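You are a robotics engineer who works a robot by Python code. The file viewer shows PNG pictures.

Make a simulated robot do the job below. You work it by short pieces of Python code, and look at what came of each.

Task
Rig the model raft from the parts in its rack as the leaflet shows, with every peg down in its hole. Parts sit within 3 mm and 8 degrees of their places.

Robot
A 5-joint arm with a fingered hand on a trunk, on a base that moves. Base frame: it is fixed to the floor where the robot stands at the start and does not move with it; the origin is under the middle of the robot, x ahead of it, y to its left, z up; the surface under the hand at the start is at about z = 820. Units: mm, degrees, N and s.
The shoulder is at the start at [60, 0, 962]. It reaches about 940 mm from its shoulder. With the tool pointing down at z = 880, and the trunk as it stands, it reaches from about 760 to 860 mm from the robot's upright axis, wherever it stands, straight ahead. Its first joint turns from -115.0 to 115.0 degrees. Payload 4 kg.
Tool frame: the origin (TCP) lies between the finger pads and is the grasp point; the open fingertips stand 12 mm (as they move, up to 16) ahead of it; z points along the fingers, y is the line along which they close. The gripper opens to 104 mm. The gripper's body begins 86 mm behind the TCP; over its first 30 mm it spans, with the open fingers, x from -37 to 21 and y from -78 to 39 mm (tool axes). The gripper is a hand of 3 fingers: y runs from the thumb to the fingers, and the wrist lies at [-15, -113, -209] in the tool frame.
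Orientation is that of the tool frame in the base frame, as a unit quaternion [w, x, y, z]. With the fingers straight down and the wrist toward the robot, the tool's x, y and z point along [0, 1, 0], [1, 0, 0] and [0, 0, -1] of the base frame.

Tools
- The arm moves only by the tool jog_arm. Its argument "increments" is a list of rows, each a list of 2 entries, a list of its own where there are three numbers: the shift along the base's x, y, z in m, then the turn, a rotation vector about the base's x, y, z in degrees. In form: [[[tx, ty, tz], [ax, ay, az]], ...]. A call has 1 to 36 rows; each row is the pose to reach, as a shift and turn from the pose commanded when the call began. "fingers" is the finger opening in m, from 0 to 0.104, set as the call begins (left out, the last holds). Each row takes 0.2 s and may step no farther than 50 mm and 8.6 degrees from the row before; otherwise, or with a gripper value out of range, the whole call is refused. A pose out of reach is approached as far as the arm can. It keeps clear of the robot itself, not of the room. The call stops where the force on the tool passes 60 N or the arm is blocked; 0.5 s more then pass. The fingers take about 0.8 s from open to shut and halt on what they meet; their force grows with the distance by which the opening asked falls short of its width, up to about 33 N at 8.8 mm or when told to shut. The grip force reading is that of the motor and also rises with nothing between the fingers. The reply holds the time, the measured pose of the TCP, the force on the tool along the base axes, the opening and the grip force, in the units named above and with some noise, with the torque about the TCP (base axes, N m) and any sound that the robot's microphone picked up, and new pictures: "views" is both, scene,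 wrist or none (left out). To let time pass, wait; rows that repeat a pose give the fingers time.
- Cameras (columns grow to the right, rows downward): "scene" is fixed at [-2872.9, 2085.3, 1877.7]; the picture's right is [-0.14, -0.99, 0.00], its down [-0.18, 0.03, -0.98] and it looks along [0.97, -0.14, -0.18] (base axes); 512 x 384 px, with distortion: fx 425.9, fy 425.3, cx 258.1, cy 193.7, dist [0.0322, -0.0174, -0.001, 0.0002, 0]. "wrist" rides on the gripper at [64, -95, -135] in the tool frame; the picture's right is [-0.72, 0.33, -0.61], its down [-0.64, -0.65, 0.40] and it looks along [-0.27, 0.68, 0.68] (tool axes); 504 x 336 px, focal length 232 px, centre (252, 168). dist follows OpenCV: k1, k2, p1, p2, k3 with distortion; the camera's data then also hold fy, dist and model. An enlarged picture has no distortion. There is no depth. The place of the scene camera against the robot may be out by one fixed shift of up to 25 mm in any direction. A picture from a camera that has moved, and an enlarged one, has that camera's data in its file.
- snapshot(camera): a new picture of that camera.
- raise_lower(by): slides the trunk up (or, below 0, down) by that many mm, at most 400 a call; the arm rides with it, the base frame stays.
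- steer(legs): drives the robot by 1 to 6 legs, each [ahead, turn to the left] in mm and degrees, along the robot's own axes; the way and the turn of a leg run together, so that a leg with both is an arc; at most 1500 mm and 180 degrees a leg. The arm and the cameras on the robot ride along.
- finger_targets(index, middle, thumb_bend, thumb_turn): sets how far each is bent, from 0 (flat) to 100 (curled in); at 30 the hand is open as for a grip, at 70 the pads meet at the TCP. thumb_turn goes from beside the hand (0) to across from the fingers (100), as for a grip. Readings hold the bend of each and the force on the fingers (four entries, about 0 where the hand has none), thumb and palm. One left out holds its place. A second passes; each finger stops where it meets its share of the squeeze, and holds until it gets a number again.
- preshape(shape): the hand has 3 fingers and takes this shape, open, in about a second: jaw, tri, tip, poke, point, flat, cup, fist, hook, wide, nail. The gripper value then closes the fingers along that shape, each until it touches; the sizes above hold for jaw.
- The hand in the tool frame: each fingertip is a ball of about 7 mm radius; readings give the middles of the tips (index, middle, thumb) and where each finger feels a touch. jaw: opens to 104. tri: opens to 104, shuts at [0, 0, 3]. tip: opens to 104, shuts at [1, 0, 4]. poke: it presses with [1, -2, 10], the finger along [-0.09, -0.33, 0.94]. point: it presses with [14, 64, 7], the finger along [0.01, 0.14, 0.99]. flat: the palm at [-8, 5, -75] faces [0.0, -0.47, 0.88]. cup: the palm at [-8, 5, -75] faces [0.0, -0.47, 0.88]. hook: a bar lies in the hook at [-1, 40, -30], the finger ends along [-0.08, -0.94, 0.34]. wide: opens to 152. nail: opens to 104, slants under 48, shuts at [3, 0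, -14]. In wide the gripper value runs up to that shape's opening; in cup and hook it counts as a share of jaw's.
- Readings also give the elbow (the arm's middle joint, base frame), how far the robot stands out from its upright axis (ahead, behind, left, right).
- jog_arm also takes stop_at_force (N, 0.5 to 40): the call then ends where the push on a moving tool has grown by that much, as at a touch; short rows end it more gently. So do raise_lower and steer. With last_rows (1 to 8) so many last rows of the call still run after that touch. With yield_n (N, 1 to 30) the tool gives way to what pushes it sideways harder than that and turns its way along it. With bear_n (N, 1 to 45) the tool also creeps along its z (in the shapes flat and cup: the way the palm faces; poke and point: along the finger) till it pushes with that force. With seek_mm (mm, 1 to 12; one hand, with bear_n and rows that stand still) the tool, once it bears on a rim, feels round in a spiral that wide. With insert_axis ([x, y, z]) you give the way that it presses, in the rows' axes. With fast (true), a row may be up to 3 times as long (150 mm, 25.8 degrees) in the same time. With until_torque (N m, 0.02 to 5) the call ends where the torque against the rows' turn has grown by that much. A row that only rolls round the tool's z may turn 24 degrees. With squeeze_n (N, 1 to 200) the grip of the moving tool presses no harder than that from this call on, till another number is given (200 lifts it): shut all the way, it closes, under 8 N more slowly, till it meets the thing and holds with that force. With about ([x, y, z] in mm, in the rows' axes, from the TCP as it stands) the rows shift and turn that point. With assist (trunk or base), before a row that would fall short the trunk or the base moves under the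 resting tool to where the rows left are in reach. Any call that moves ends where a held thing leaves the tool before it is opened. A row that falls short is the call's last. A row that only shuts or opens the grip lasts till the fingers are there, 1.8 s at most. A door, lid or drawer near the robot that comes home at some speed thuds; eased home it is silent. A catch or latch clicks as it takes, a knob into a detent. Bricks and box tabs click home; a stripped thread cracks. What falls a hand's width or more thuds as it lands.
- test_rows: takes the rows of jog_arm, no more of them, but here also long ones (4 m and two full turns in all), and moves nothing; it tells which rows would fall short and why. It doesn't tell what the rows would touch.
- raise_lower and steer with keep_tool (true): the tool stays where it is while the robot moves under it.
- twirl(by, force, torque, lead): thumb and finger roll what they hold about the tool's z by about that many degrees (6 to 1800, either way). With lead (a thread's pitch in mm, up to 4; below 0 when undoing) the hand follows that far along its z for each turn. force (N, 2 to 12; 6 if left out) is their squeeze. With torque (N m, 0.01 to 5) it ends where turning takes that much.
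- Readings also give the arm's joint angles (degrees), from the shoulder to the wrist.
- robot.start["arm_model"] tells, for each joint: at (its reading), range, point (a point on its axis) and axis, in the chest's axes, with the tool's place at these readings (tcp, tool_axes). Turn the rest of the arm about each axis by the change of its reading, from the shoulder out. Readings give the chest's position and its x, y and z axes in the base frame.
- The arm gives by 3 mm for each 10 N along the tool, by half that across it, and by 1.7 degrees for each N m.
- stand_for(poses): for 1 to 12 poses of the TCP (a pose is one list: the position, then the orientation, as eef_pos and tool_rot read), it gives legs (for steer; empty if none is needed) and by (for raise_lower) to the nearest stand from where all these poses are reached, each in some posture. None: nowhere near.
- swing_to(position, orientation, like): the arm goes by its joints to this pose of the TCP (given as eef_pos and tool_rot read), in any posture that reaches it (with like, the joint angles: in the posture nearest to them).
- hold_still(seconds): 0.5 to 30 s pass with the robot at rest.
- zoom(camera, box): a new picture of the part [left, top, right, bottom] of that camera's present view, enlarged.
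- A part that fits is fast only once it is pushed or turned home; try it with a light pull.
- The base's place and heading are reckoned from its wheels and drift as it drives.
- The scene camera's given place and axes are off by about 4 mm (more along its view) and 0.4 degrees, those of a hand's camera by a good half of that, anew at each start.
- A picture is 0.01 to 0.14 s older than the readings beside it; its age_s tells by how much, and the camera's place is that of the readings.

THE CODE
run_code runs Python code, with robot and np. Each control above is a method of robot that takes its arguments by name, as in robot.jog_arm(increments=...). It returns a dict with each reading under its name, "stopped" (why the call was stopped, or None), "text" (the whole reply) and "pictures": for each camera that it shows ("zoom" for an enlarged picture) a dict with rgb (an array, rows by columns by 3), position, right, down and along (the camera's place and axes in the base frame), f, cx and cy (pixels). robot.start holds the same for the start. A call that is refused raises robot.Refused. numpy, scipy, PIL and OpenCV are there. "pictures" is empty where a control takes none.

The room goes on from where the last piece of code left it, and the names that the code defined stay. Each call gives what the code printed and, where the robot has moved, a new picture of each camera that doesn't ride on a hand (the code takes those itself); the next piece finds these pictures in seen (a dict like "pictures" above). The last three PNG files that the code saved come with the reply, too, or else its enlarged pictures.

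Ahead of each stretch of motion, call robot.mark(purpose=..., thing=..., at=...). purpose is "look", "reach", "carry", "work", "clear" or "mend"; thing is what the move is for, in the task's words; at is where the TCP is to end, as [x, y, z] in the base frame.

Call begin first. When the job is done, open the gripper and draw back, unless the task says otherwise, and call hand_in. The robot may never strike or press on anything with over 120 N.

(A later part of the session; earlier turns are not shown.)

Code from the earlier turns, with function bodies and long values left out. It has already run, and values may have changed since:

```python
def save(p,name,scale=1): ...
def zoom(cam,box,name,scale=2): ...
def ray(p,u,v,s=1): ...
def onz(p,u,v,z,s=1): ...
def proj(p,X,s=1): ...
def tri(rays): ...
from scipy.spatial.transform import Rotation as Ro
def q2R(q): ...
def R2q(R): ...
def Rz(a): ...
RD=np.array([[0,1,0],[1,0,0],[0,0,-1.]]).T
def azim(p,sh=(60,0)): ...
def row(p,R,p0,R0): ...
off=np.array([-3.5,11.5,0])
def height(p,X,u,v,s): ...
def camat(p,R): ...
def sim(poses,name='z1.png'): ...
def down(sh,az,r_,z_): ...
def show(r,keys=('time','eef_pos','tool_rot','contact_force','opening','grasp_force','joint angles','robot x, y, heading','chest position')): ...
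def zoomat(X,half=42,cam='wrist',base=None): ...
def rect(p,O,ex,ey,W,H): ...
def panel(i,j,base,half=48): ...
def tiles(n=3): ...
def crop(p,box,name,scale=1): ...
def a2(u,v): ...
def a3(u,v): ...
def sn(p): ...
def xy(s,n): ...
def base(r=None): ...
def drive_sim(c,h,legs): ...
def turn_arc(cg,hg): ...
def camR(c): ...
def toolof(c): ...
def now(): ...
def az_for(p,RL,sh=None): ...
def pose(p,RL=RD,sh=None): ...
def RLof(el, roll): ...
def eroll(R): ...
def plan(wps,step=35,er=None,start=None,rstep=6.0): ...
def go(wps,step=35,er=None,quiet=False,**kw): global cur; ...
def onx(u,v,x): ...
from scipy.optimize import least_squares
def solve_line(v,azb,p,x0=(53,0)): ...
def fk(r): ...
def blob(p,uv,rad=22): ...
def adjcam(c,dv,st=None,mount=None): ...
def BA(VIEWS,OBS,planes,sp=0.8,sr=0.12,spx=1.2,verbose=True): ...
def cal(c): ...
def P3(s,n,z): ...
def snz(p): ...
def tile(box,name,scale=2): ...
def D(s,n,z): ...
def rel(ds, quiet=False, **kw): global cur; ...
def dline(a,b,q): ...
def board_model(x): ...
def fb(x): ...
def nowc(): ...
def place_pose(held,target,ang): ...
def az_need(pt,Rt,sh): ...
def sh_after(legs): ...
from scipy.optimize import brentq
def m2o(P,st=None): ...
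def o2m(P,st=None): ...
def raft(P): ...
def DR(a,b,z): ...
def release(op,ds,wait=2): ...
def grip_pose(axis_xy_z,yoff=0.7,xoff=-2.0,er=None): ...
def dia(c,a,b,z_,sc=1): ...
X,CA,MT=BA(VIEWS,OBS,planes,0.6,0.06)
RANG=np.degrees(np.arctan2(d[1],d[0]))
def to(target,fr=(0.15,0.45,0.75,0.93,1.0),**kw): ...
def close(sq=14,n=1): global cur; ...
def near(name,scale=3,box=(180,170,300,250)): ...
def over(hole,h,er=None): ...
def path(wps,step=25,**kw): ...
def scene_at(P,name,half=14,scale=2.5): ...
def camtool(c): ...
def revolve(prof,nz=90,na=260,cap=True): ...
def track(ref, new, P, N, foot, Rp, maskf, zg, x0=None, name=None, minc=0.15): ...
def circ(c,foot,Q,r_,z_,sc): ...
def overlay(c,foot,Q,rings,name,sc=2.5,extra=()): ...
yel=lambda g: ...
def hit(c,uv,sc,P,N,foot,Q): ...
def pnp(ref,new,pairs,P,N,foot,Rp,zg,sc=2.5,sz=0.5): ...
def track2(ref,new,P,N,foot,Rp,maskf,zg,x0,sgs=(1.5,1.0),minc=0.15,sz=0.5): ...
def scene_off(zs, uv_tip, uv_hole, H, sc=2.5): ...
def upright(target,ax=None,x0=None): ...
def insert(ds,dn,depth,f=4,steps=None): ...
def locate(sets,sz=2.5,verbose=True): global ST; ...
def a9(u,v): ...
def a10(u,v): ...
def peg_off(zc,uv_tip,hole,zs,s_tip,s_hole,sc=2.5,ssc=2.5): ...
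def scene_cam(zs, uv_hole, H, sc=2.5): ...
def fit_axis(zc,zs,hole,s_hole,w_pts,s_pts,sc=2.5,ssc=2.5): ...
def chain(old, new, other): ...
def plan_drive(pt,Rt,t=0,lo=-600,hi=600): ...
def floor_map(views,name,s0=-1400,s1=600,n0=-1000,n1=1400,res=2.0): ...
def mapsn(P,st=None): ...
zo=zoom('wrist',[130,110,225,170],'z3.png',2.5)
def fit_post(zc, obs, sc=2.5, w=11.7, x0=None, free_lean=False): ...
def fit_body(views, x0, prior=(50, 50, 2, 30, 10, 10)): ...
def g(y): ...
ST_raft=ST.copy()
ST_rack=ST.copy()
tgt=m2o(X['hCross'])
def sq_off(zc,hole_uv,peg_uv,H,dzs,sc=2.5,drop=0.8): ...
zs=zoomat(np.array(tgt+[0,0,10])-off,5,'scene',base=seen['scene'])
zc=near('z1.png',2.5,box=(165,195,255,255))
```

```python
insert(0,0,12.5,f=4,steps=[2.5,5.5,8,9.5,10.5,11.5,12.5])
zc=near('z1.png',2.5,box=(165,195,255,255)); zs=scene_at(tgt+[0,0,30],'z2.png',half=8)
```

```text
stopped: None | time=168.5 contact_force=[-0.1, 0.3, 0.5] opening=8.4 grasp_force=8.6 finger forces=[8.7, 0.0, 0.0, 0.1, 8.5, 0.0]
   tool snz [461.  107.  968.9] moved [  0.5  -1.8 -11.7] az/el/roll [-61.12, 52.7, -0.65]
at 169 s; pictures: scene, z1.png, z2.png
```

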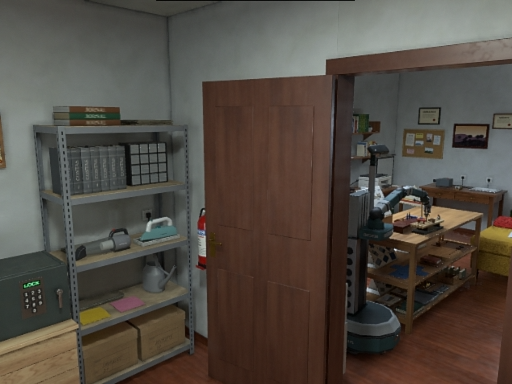

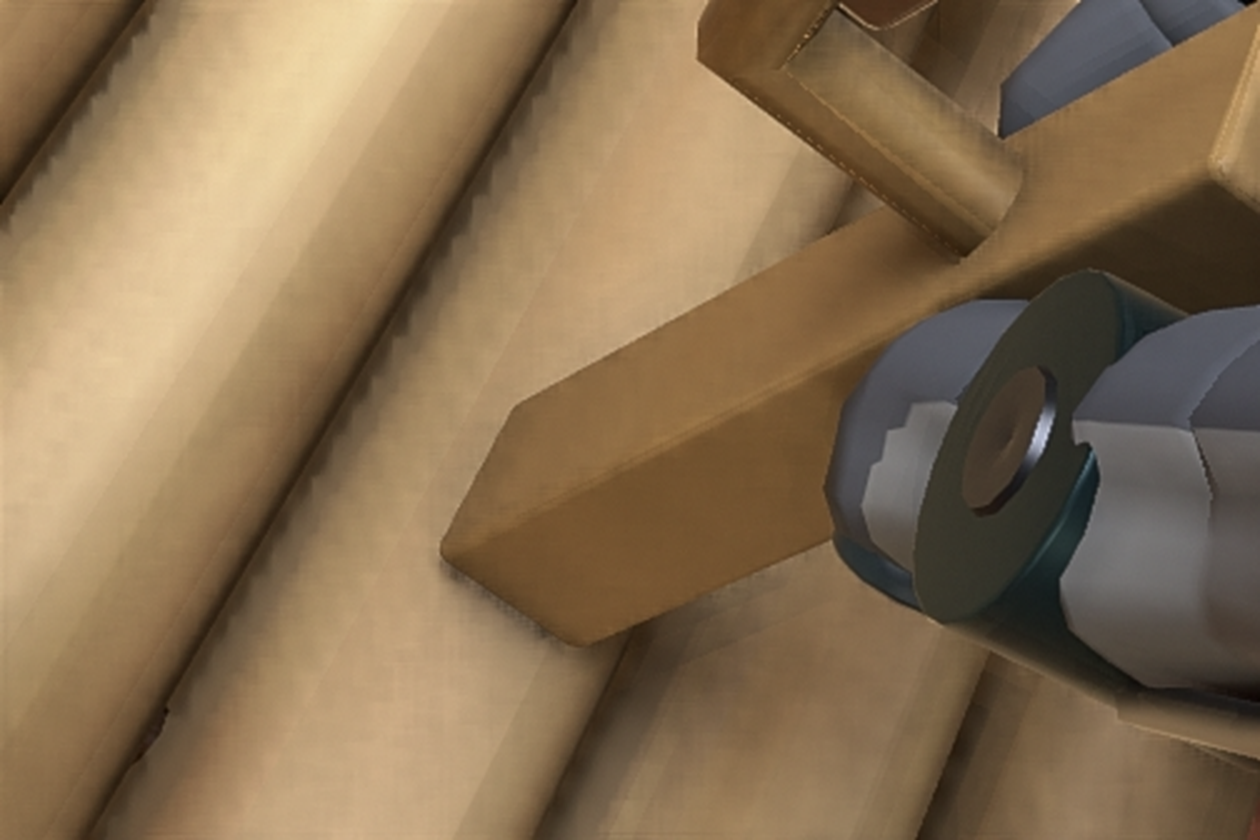

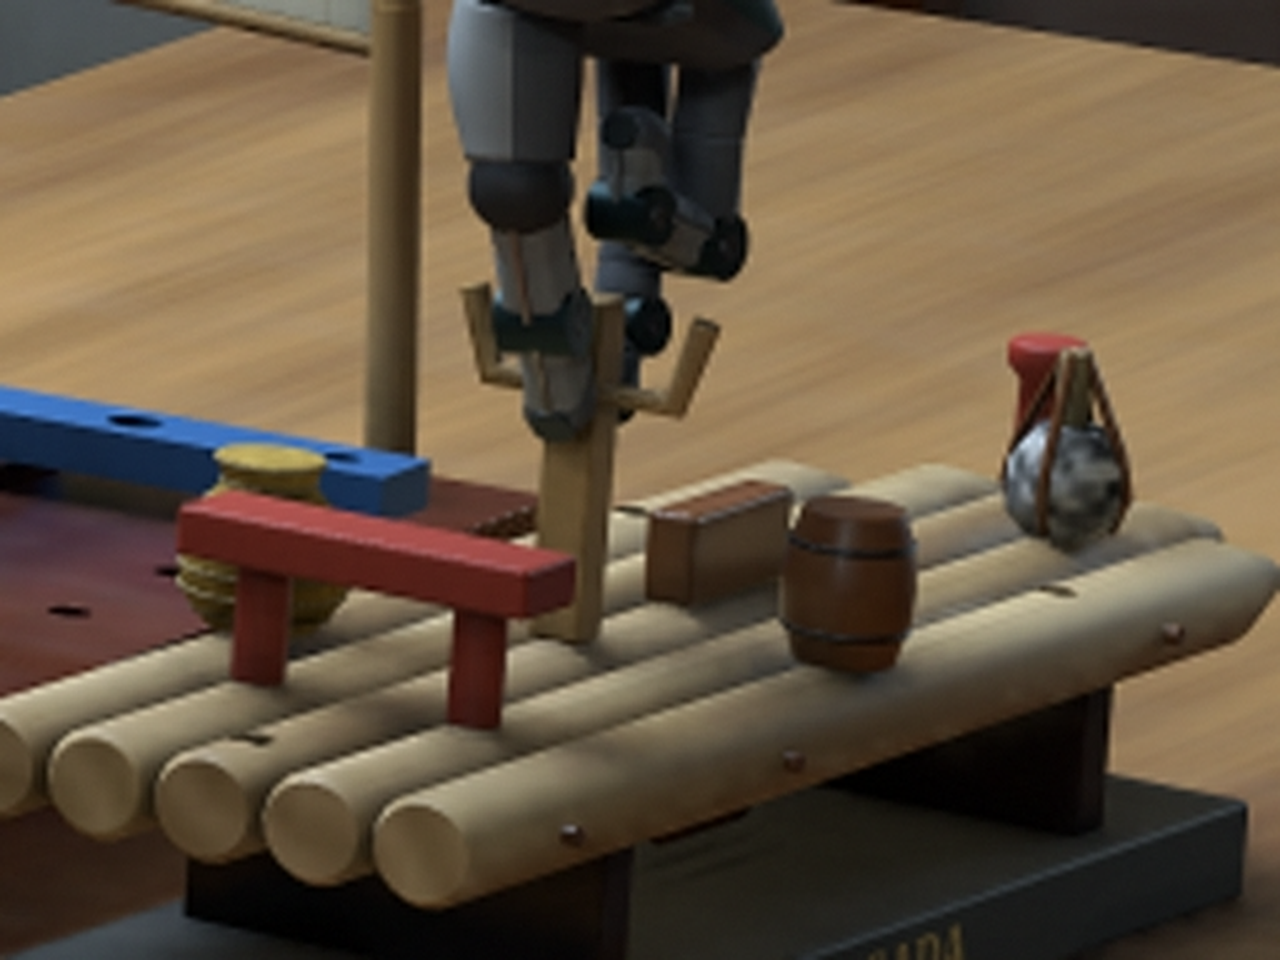

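```python
robot.mark(purpose='work',thing='cross',at=[float(x) for x in now()[0]-[0,0,1.5]])
insert(0,0,3,f=3,steps=[0.8,1.6,2.3,3])
zc=near('z1.png',2.5,box=(165,195,255,255))
```

```text
stopped: stopped in row 3: the force on the tool changed by as much as was asked; the commanded pose now lies on the row's line, as far along as the tool got | time=169.7 contact_force=[-0.6, -0.5, 2.2] opening=8.4 grasp_force=8.9 finger forces=[8.9, 0.0, 0.1, 0.0, 9.0, 0.0]
   tool snz [461.  107.3 968.7] moved [ 0.   0.3 -0.2] az/el/roll [-61.1, 52.71, -0.64]
at 170 s; pictures: scene, z1.png
```

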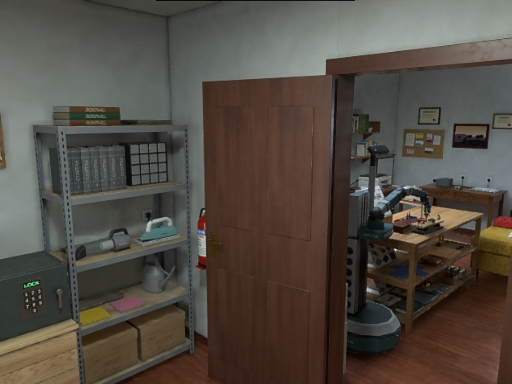

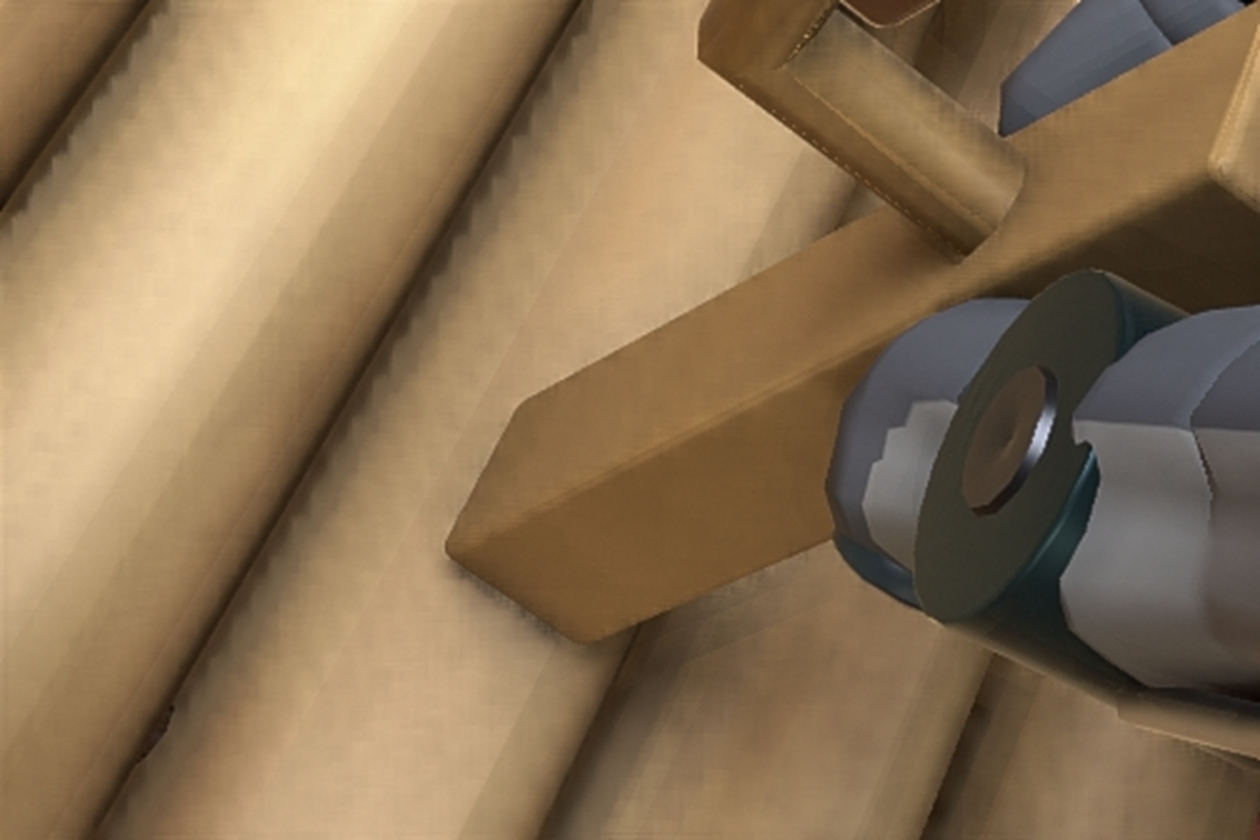

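```python
release(0.034,[D(0,0,6),D(0,0,22),D(-2,0,42),D(-8,0,60),D(-14,0,68)])
zs=scene_at(tgt+[0,0,40],'z2.png',half=8)
X['rOar']=P3(422.5,336,887.2)
Po=m2o(X['rOar']+[0,0,14],ST_rack)
pt=grip_pose(Po,yoff=-0.7,xoff=0.7,er=(52,0)); Rt=Rz(-53.8+ST_rack[2])@RLof(52,0)
dd,pre=plan_drive(pt,Rt,-9,-400,100); print(snz(now()[0]),np.linalg.norm(pre[:2]-base()[2]))
sh,c_,h_=sh_after([[dd,-9]]); print('centre in map',mapsn(c_),h_-ST_raft[2]+53.8)
```

```text
stopped: None | time=172.4 contact_force=[-0.3, -0.3, -0.2] opening=33.9 grasp_force=0.0 finger forces=[0.0, 0.0, 0.0, 0.0, 0.0, 0.1]
   tool snz [ 446.3  109.9 1035. ] moved [-14.6   2.6  66.2] az/el/roll [-61.09, 52.63, -0.65]
drive -129.30028589678537 shoulder [-332.3  320.4] centre [-331.3  380.4] heading -144.75763286092075 pre [441.4 309.9 904.7]
[ 446.3  109.9 1035. ] 765.4393753061979
centre in map [-346.7  366.8] -89.2417864778278
at 172 s; pictures: scene, z2.png
```

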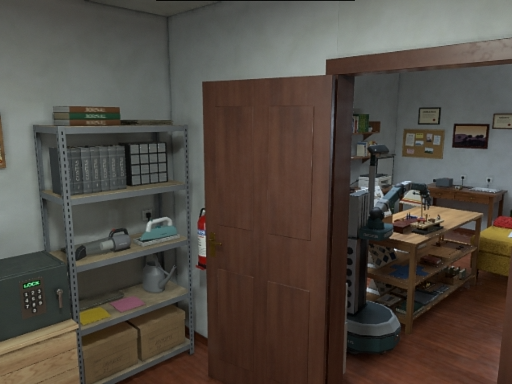

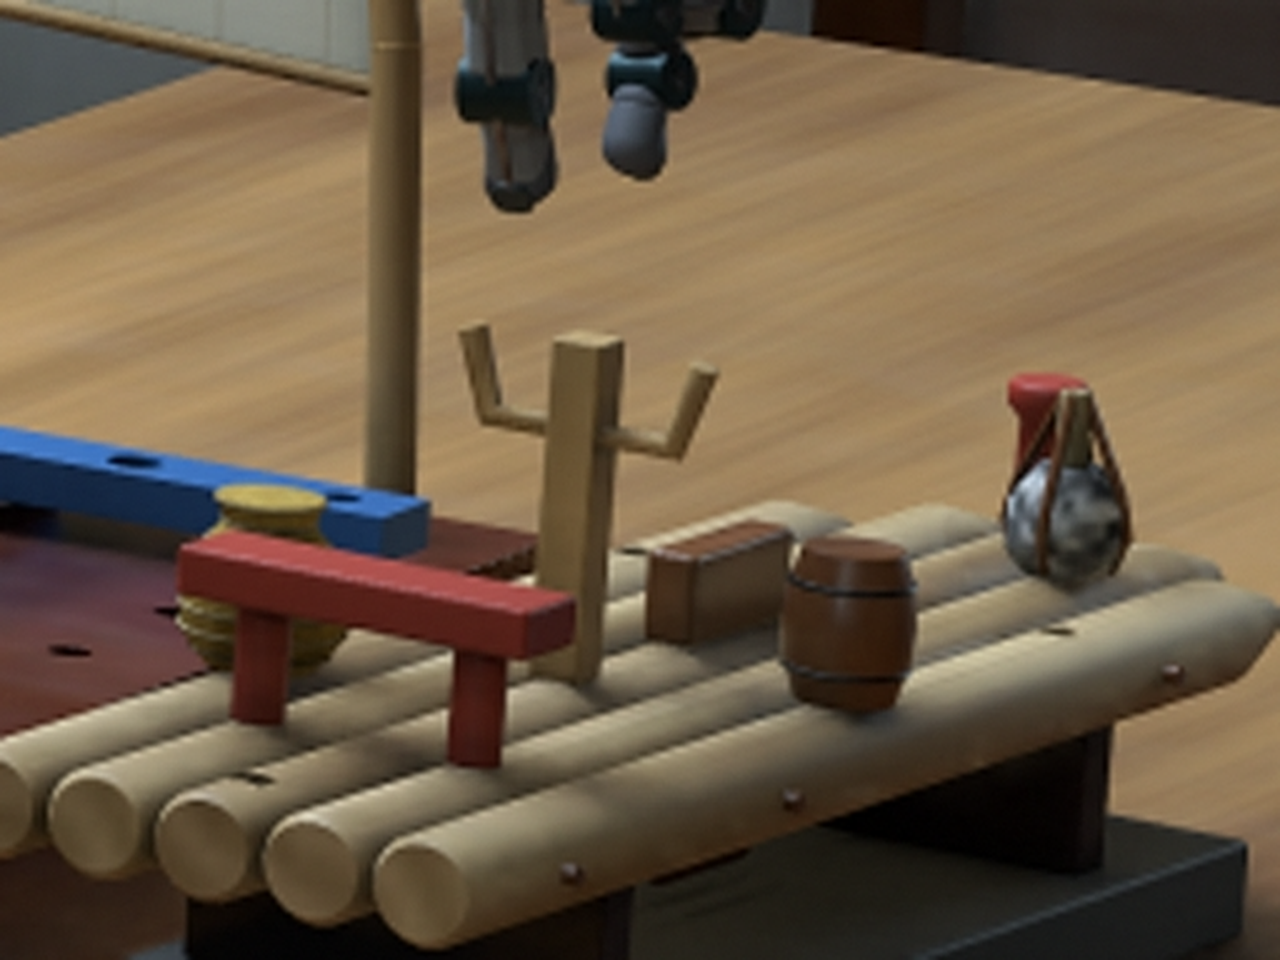

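```python
THING='oar'
robot.mark(purpose='reach',thing='oar',at=[float(x) for x in pt])
cur=robot.steer(legs=[[dd,-9]]); show(cur)
p,R=now(); ER=(52,0)
pt=grip_pose(Po,yoff=-0.7,xoff=0.7,er=ER)
hov=pt+[0,0,72]
go([p*0.45+hov*0.55+[0,0,25],hov],step=38,er=ER)
t=tiles(3); save(t,'w.png',1)
zc=near('z1.png',2.5,box=(120,165,285,275))
print({k:np.round(proj(cal(t),m2o(X[k],ST_rack))).tolist() for k in ['rOar','rBasket','rBarrel','rBollard','postATop','postBTop','blueF','blueM','rs1']})
```

```text
stopped: None | time=174.0 eef_pos=[651.6, 63.5, 1035.7] tool_rot=[0.002, 0.985, 0.174, -0.001] contact_force=[0.3, -0.6, 0.3] opening=33.9 grasp_force=0.0 joint angles=[-74.8, 53.0, 0.0, 46.3, 0.0, 43.4, -0.1] robot x, y, heading=[424.5, 810.3, -145.0] chest position=[426.1, 811.0, 1090.9]
stopped: None | time=176.2 eef_pos=[828.8, 158.5, 974.6] contact_force=[-0.1, -0.2, 0.3] opening=33.9 grasp_force=0.2 finger forces=[0.1, 0.1, 0.1, 0.0, 0.0, 0.1]
   tool [827.3 156.9 975.1] err [-0.4  0.4 -1.6] az/el/roll [-55.25, 52.0, 0.13] rows 9
{'rOar': [574.0, 714.0], 'rBasket': [659.0, 1063.0], 'rBarrel': [790.0, 684.0], 'rBollard': [822.0, 589.0], 'postATop': [773.0, 473.0], 'postBTop': [806.0, 405.0], 'blueF': [750.0, 371.0], 'blueM': [824.0, 442.0], 'rs1': [712.0, 886.0]}
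at 176 s; pictures: scene, w.png, z1.png
```

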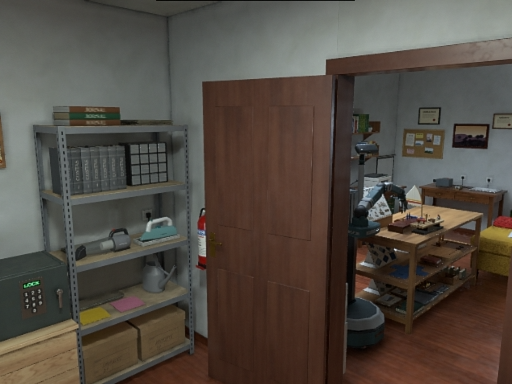

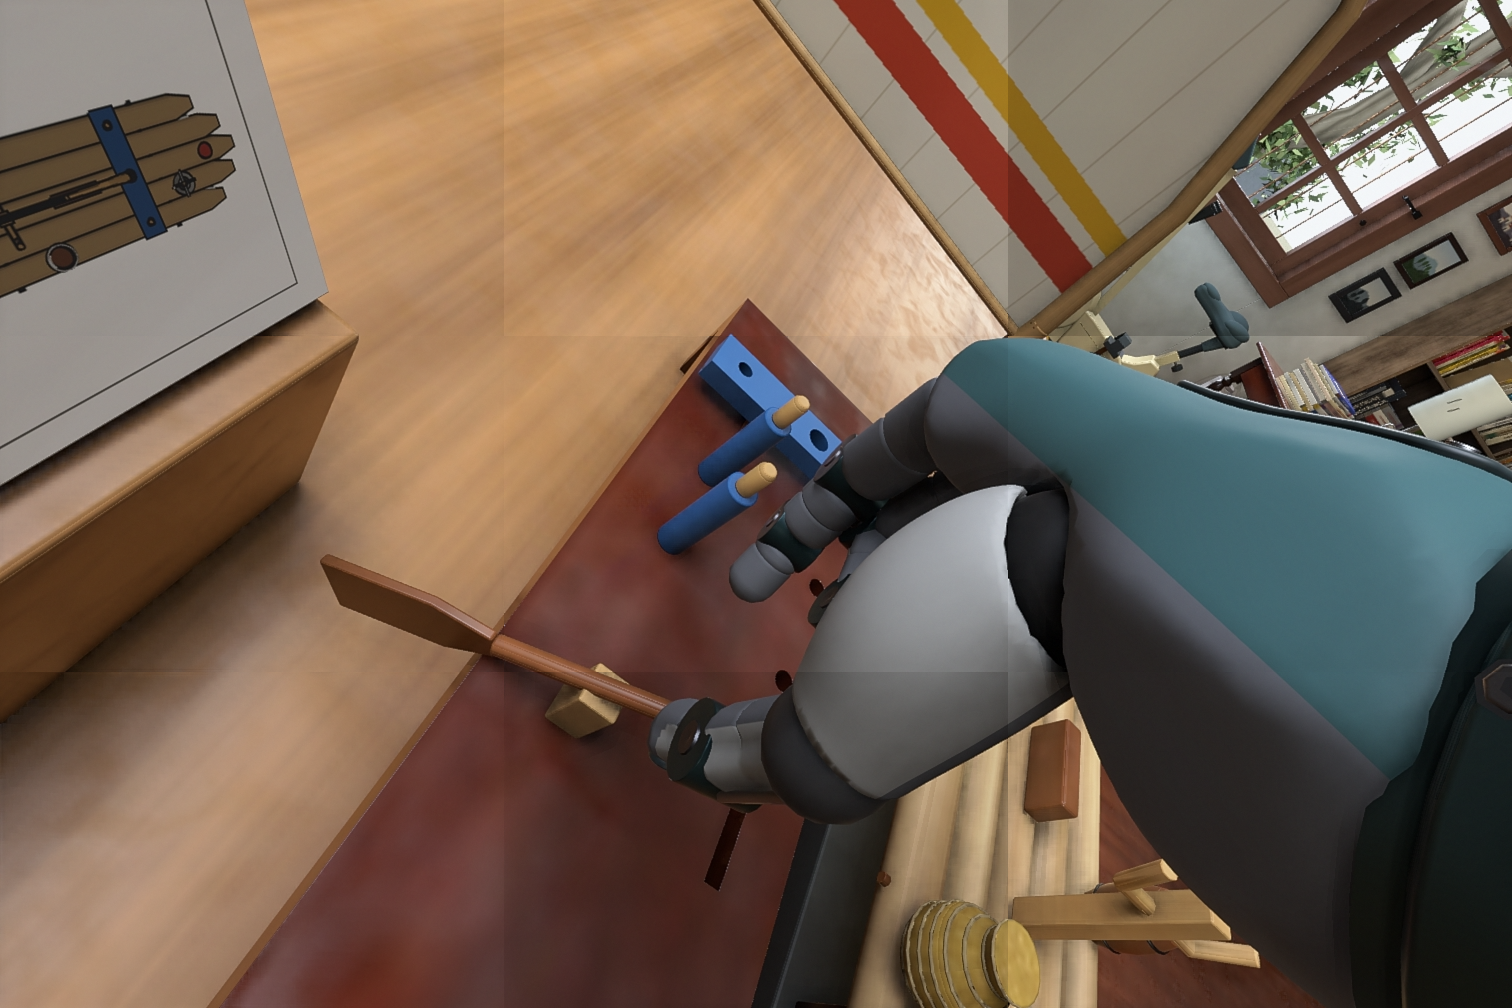

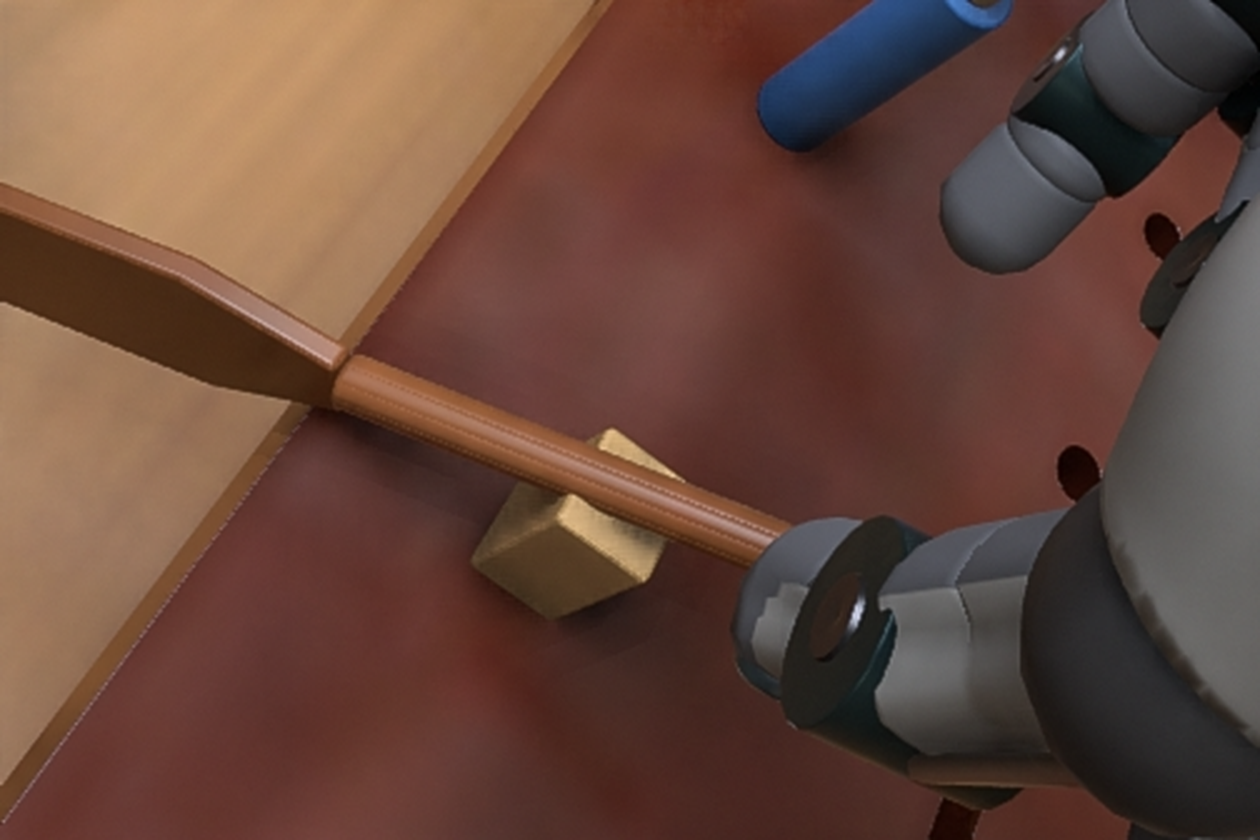

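```python
old=ST_rack.copy(); ST=ST_rack.copy()
locate([(t,{'rBarrel':(784,680.5),'postATop':(767,470.5),'postBTop':(801,403),'blueF':(745.5,370),'blueM':(819,440.5),'rs1':(704,881),'rs4':(718,890)},1)]); ST_rack=ST.copy(); ST_raft=chain(old,ST_rack,ST_raft)
def fit_block(c,sc,obs,z,x0):
    f=lambda x:np.ravel([proj(cal(c),np.r_[x[:2],z]+Rz(x[2])@np.array([a*x[3]/2,b*x[3]/2,k*x[4]]),sc)-uv for (a,b,k),uv in obs])
    s=least_squares(f,x0); print(sn(s.x[:2]),s.x[2:].round(2),s.fun.round(1)); return s.x
xo=fit_block(zc,2.5,[((-1,1,0),(468,562)),((-1,-1,0),(551,622)),((-1,1,1),(556,517)),((-1,-1,1),(647,583)),((1,1,1),(611,424))],887.2+ST[3],[Po[0],Po[1],-55,14,23])
fit_block(zo,2.5,[((-1,1,0),(609,583)),((-1,-1,0),(684,640)),((-1,1,1),(682,500)),((-1,-1,1),(763,565)),((1,1,1),(725,444))],887.0,[Po[0],Po[1],-55,14,23])
p,R=now(); print(snz(p),eroll(R), 'rack',-53.8+ST[2])
a=onz(cal(t),325,558,874.5+10); print(snz(a))
```

```text
stand [-8.61, -13.94, -1.45, -2.11] {'rBarrel': [-0.3, 1.0], 'postATop': [-0.2, -0.3], 'postBTop': [-1.2, -0.0], 'blueF': [0.7, -0.1], 'blueM': [0.5, -0.1], 'rs1': [0.3, -0.1], 'rs4': [0.2, -0.0]}
[433.8 320.3] [-55.5  13.8  25.3] [-0.6  0.7  1.1  0.5  0.2 -0.2 -1.1 -0.9  0.5 -0.1]
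[442.8 319. ] [-56.6  13.7  25.4] [ 0.1  0.8  2.3  1.4 -1.1  1.6 -2.7 -2.8  1.5 -0.9]
[432.5 318.3 975.1] (np.float64(-55.254931362057), np.float64(52.004718987557695), 0.13098820812057801) rack -55.249821544387125
[430.6 409.  884.5]
at 176 s; pictures: none, as the robot has not moved
```

```python
OW,OH=13.8,25.3
zf=887.2+ST[3]
pt=grip_pose(np.r_[xo[:2],zf+18],yoff=-0.6,xoff=0.7,er=ER)
robot.mark(purpose='reach',thing='oar',at=[float(x) for x in pt])
d=pt-p; rel([np.r_[d[:2]*min(1,f*2.2),d[2]*f] for f in (0.1,0.35,0.62,0.85,0.96,1.0)],fingers=0.028)
zc=near('z1.png',2.5,box=(170,155,290,235)); print(cur['fingertips'])
zs=scene_at(np.r_[xo[:2],915],'z2.png',half=8)
```

```text
stopped: None | time=177.9 contact_force=[-0.6, 0.3, 0.2] opening=27.0 grasp_force=0.0 finger forces=[0.0, 0.0, 0.0, 0.0, 0.0, 0.0]
   tool snz [435.3 319.2 907.6] moved [  2.7   0.9 -67.5] az/el/roll [-55.0, 51.94, 0.22]
[[-0.1, 19.6, 4.4], [-9.0, -3.1, -46.8], [0.0, -22.0, 3.2]]
at 178 s; pictures: scene, z1.png, z2.png
```

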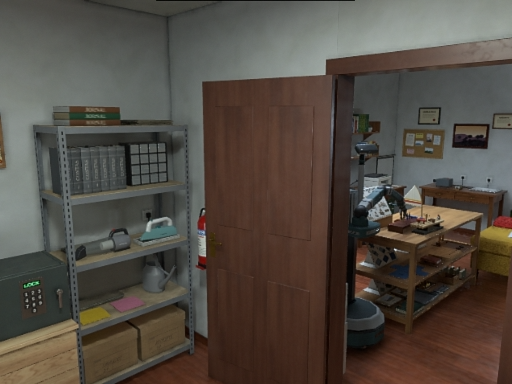

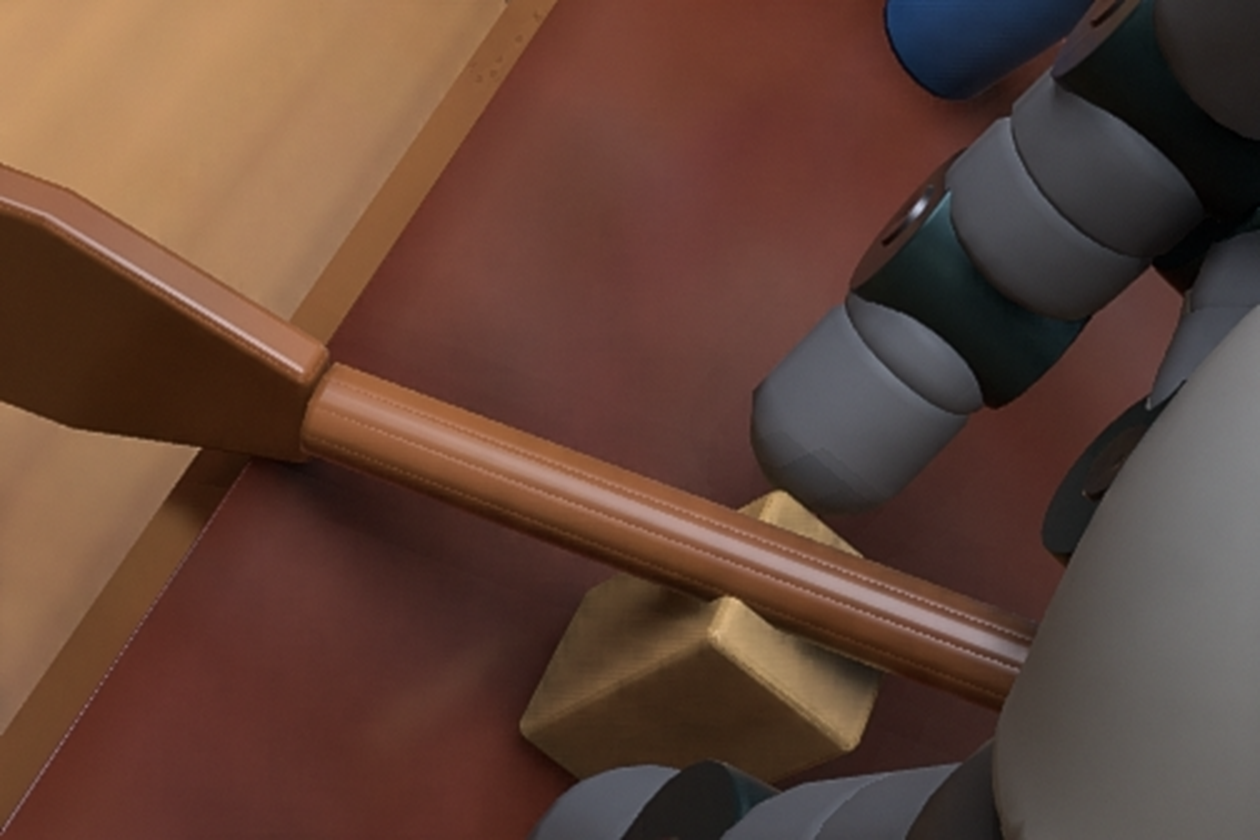

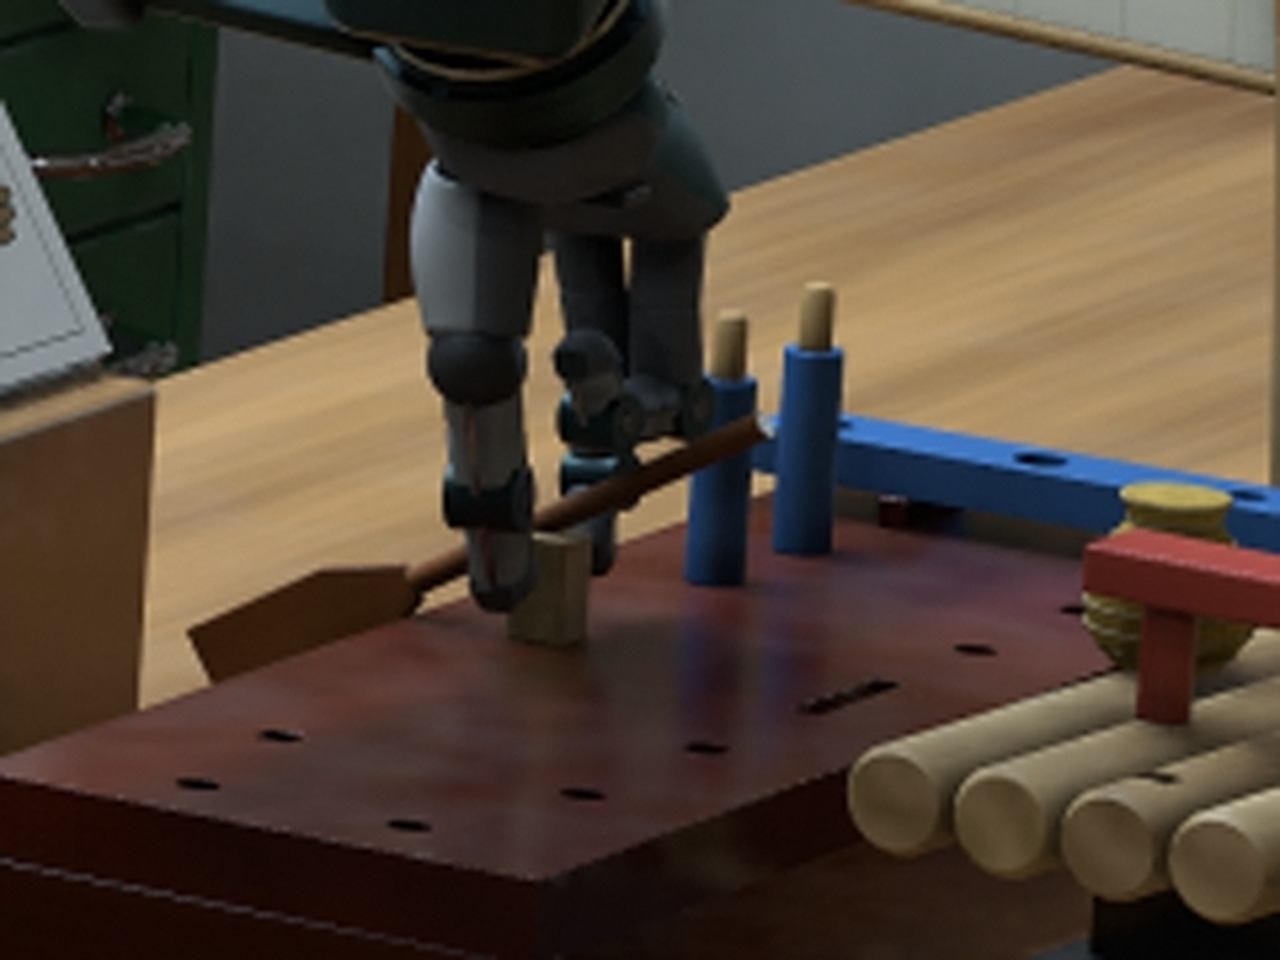

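```python
k=OW/2
obs=[((-k,k,0),(517,729)),((-k,k,OH),(706,640)),((-k,-k,OH),(855,755)),((k,k,OH),(781,485))]
x,Rb=fit_body([(cal(zc),2.5,obs,3)],np.r_[xo[:2],886.3,-55.5,0,0],prior=(50,50,1,3,.3,.3))
p,R=toolof(zc); print('axis in tool',R.T@(np.r_[x[:2],p[2]-3.6]-p),'foot below TCP',p[2]-x[2])
```

```text
foot [434.2 318.2 885.5] heading -55.6 lean s,n [-0.2  0.1] +- [0.2 0.7 0.8 0.8 0.3 0.3] res [-1.2  0.9  1.  -1.2  0.3  0.2 -0.2  0.1]
axis in tool [-1.  -1.1  3.6] foot below TCP 22.142622575277187
at 178 s; pictures: none, as the robot has not moved
```

```python
rel([D(-0.5,-1.2,0)]*3,fingers=0.0,squeeze_n=9)
zc=near('z1.png',2.5,box=(170,155,290,235)); print(cur['fingertips'])
```

```text
stopped: None | time=179.0 contact_force=[1.5, 0.3, 0.8] mean force=[-0.21, -0.37, 0.15] opening=10.7 grasp_force=9.6 finger forces=[3.4, 0.0, 0.0, 0.0, 3.1, 0.0]
   tool snz [434.5 319.3 908.1] moved [-0.8  0.1  0.5] az/el/roll [-55.27, 51.91, 0.16]
[[0.6, 11.6, 3.5], [-9.0, -3.1, -46.8], [-0.4, -13.5, 3.1]]
at 179 s; pictures: scene, z1.png
```

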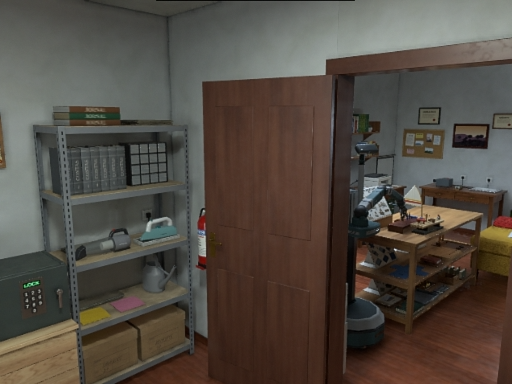

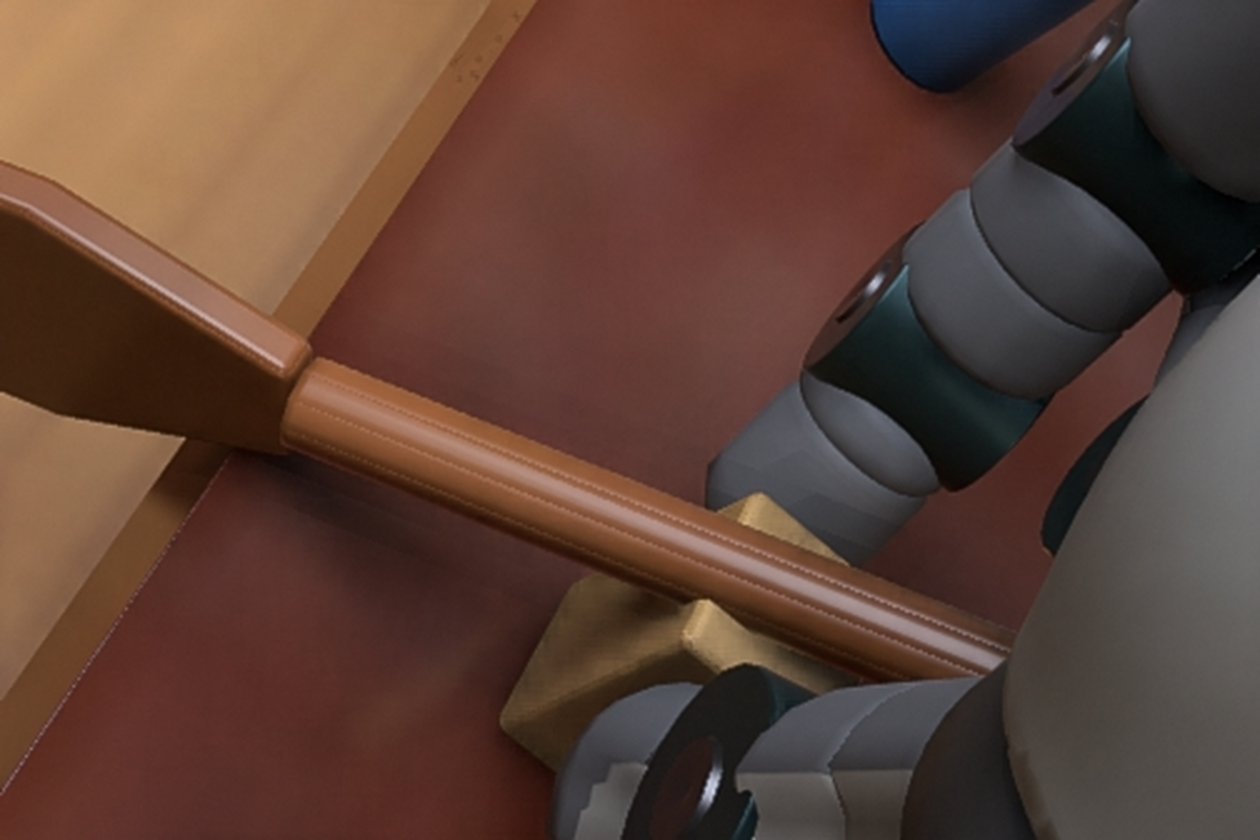

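```python
robot.mark(purpose='carry',thing='oar',at=[float(x) for x in m2o(X['hOar'],ST_raft)+[0,0,22]])
rel([D(0.2,0,0.3),D(0.4,0,2),D(0.4,0,6),D(0.4,0,11),D(0.4,0,16),D(0.4,0,21),D(0.4,0,26),D(0.4,0,30)],stop_at_force=5)
zc=near('z1.png',2.5,box=(130,150,295,260)); print(cur['fingertips'])
zs=scene_at(np.r_[xo[:2],925],'z2.png',half=8)
zc2=near('z3.png',2.5,box=(185,195,260,245))
```

```text
stopped: None | time=181.0 contact_force=[-1.3, 0.4, 0.2] opening=10.5 grasp_force=9.0 finger forces=[7.9, 0.0, 0.0, 0.1, 7.9, 0.0]
   tool snz [434.9 318.5 939. ] moved [ 0.4 -0.8 30.9] az/el/roll [-55.09, 52.07, 0.23]
[[0.6, 11.6, 3.5], [-8.0, -1.6, -58.5], [-0.1, -12.7, 2.6]]
at 181 s; pictures: scene, z1.png, z2.png, z3.png
```

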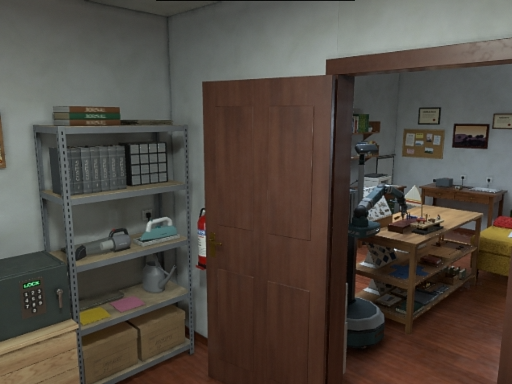

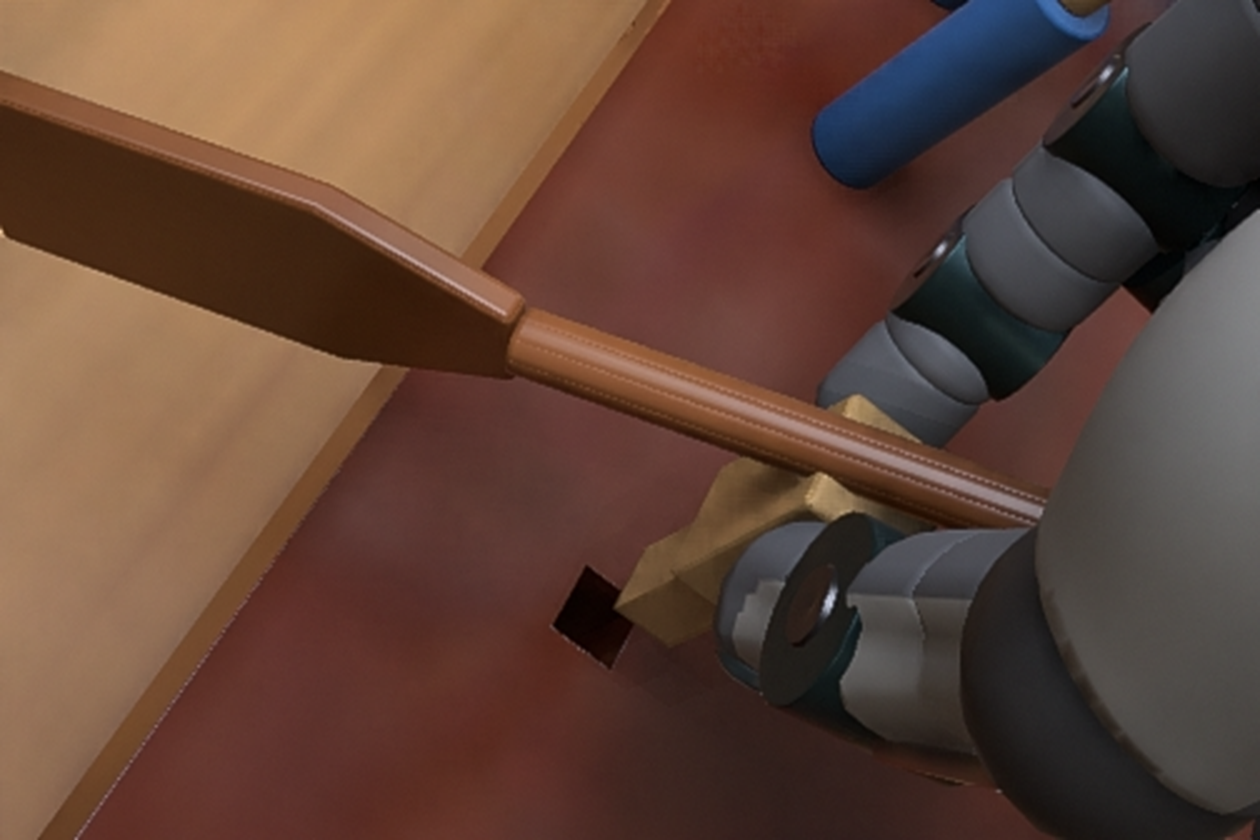

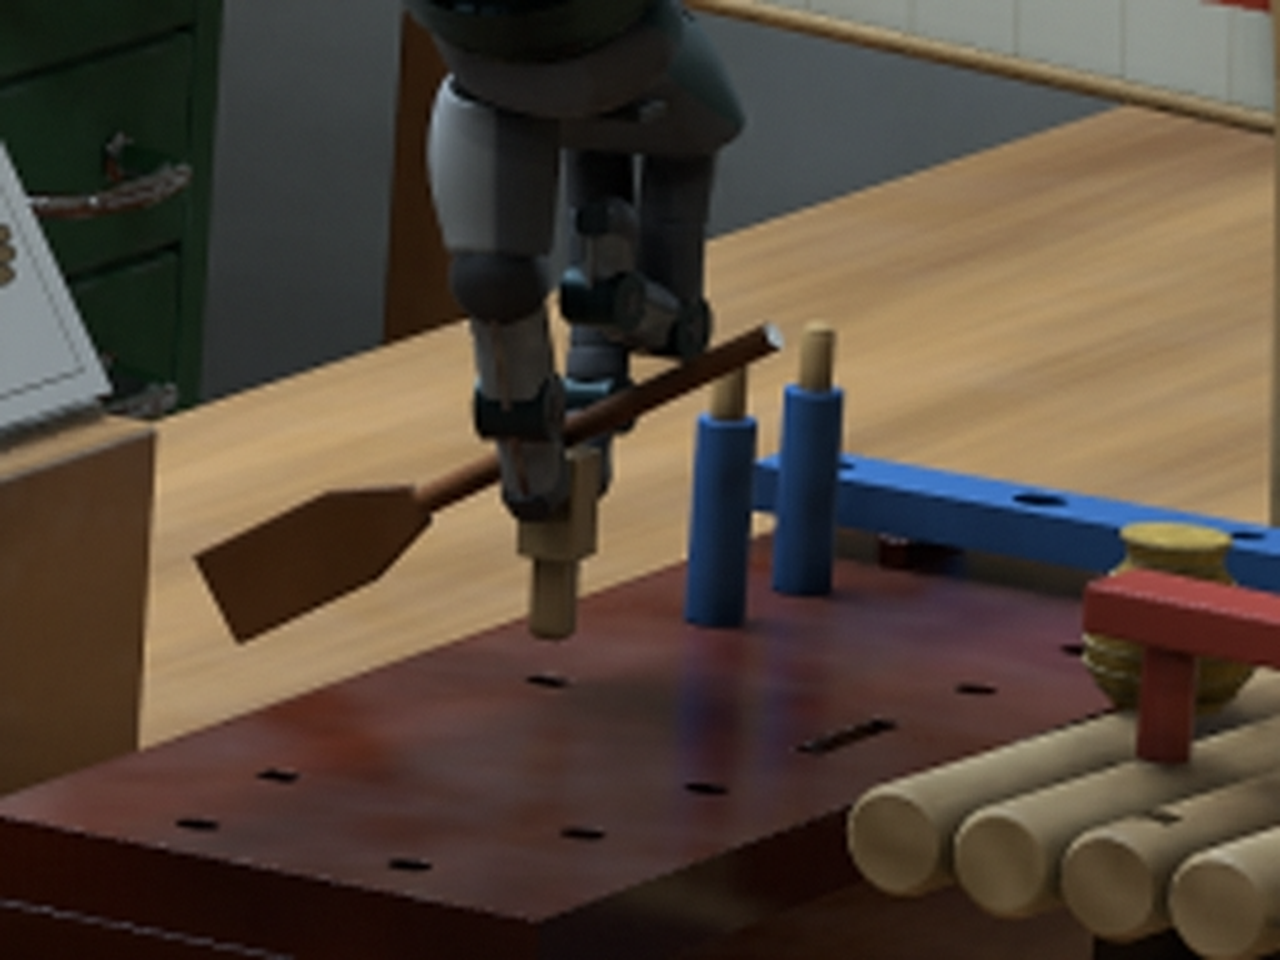

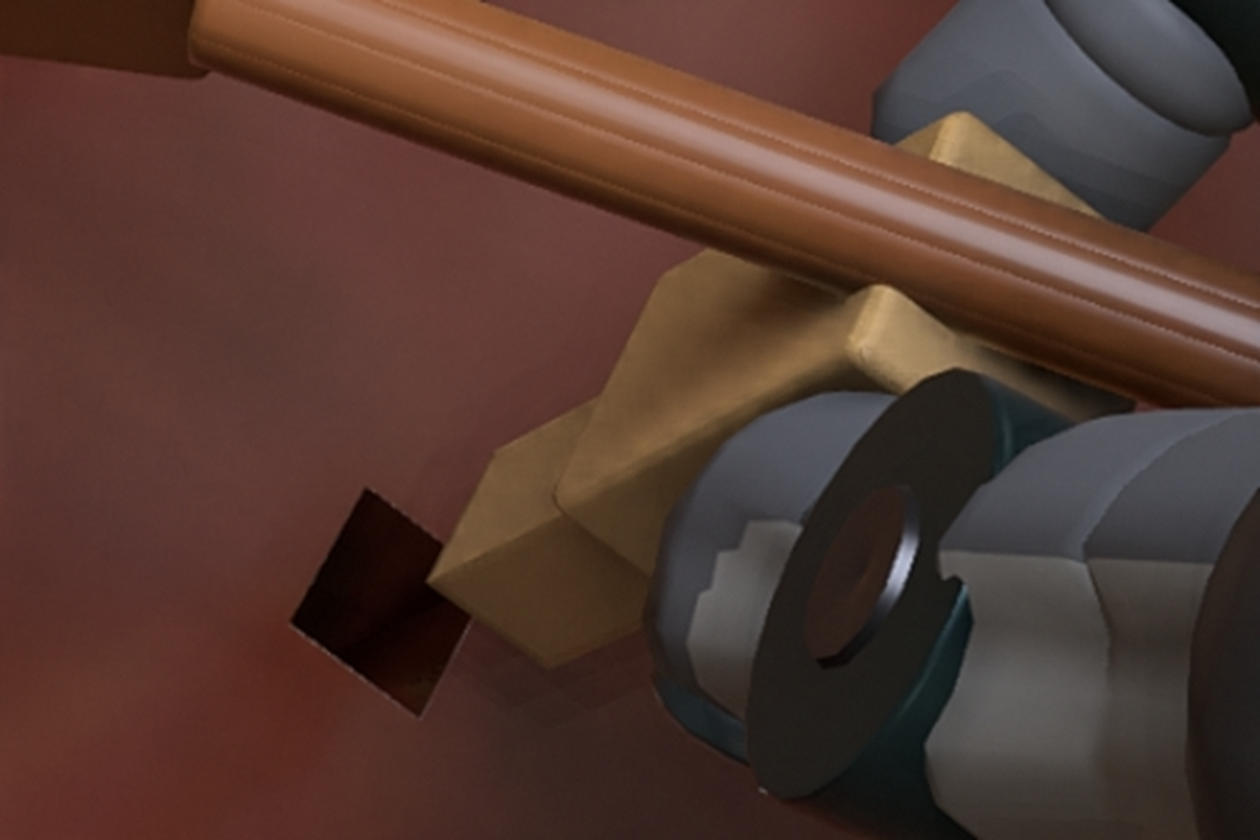

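```python
pw=4.0
OOBS=[((-k,k,0),(550,499)),((k,k,0),(661,271)),((-k,k,OH),(842,346)),((k,k,OH),(959,105)),((-pw,pw,-19.5),(427,580)),((pw,pw,-19.5),(497,451)),((-pw,-pw,-19.5),(552,670))]
p,R=toolof(zc2)
x,Rb=fit_body([(cal(zc2),2.5,OOBS,3)],np.r_[xo[:2],p[2]-22,-55.5,0,0],prior=(50,50,1,3,2,2))
held=dict(p=R.T@(x[:3]-Rb[:,2]*19.5-p),R=R.T@Rb,ax=R.T@Rb[:,2]); print(held['p'],Ro.from_matrix(RD@held['R']).as_rotvec(degrees=True),eroll(R))
OAR_Z3=zc2
tgt=m2o(X['hOar'],ST_raft)
pt,Rt=place_pose(held,tgt+[0,0,8],RANG+ST_raft[2]+90); print(snz(pt),eroll(Rt))
c,h,sh=base(); print('now',mapsn(c),h-ST_raft[2]+53.8)
tt=-53.8+ST_raft[2]-h
legs=[[380,0],[float(372*np.radians(tt)),float(tt)],[120,0]]
for i in range(1,4):
    s_,c_,h_=sh_after(legs[:i]); print(mapsn(c_),h_-ST_raft[2]+53.8)
dl=brentq(lambda d:az_need(pt,Rt,sh_after(legs[:2]+[[d,0]])[0]),0,600); s_,c_,h_=sh_after(legs[:2]+[[dl,0]]); print(dl,mapsn(c_),np.linalg.norm(pt[:2]-s_))
pre=np.r_[c[:2],0]+Rz(h-h_)@(pt-np.r_[c_,0]); print('pre',snz(pre))
```

```text
foot [433.9 318.1 915.9] heading -54.7 lean s,n [-1.1  1.4] +- [0.1 0.5 0.7 0.5 0.2 0.2] res [-0.7  0.3  2.  -1.   0.2  0.9 -0.5 -1.   0.2  0.5 -0.4  0.7 -0.7 -0.5]
[-1.  -1.3 42.6] [-1.6 -0.2  0.6] (np.float64(-55.09188780085847), np.float64(52.07374397883571), 0.2327289639885235)
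[318.1 126.4 958.4] (np.float64(32.29861299885453), np.float64(53.211986696721155), 2.5973254207116665)
now [-348.5  362.6] -89.1822068618046
[-343.1  -17.3] -89.1822068618046
[  28.9 -384. ] -7.105427357601002e-15
[ 148.9 -384. ] -7.105427357601002e-15
219.51166864871183 [ 248.4 -384. ] 513.7496104563763
pre [180.4 309.9 958.4]
at 181 s; pictures: none, as the robot has not moved
```

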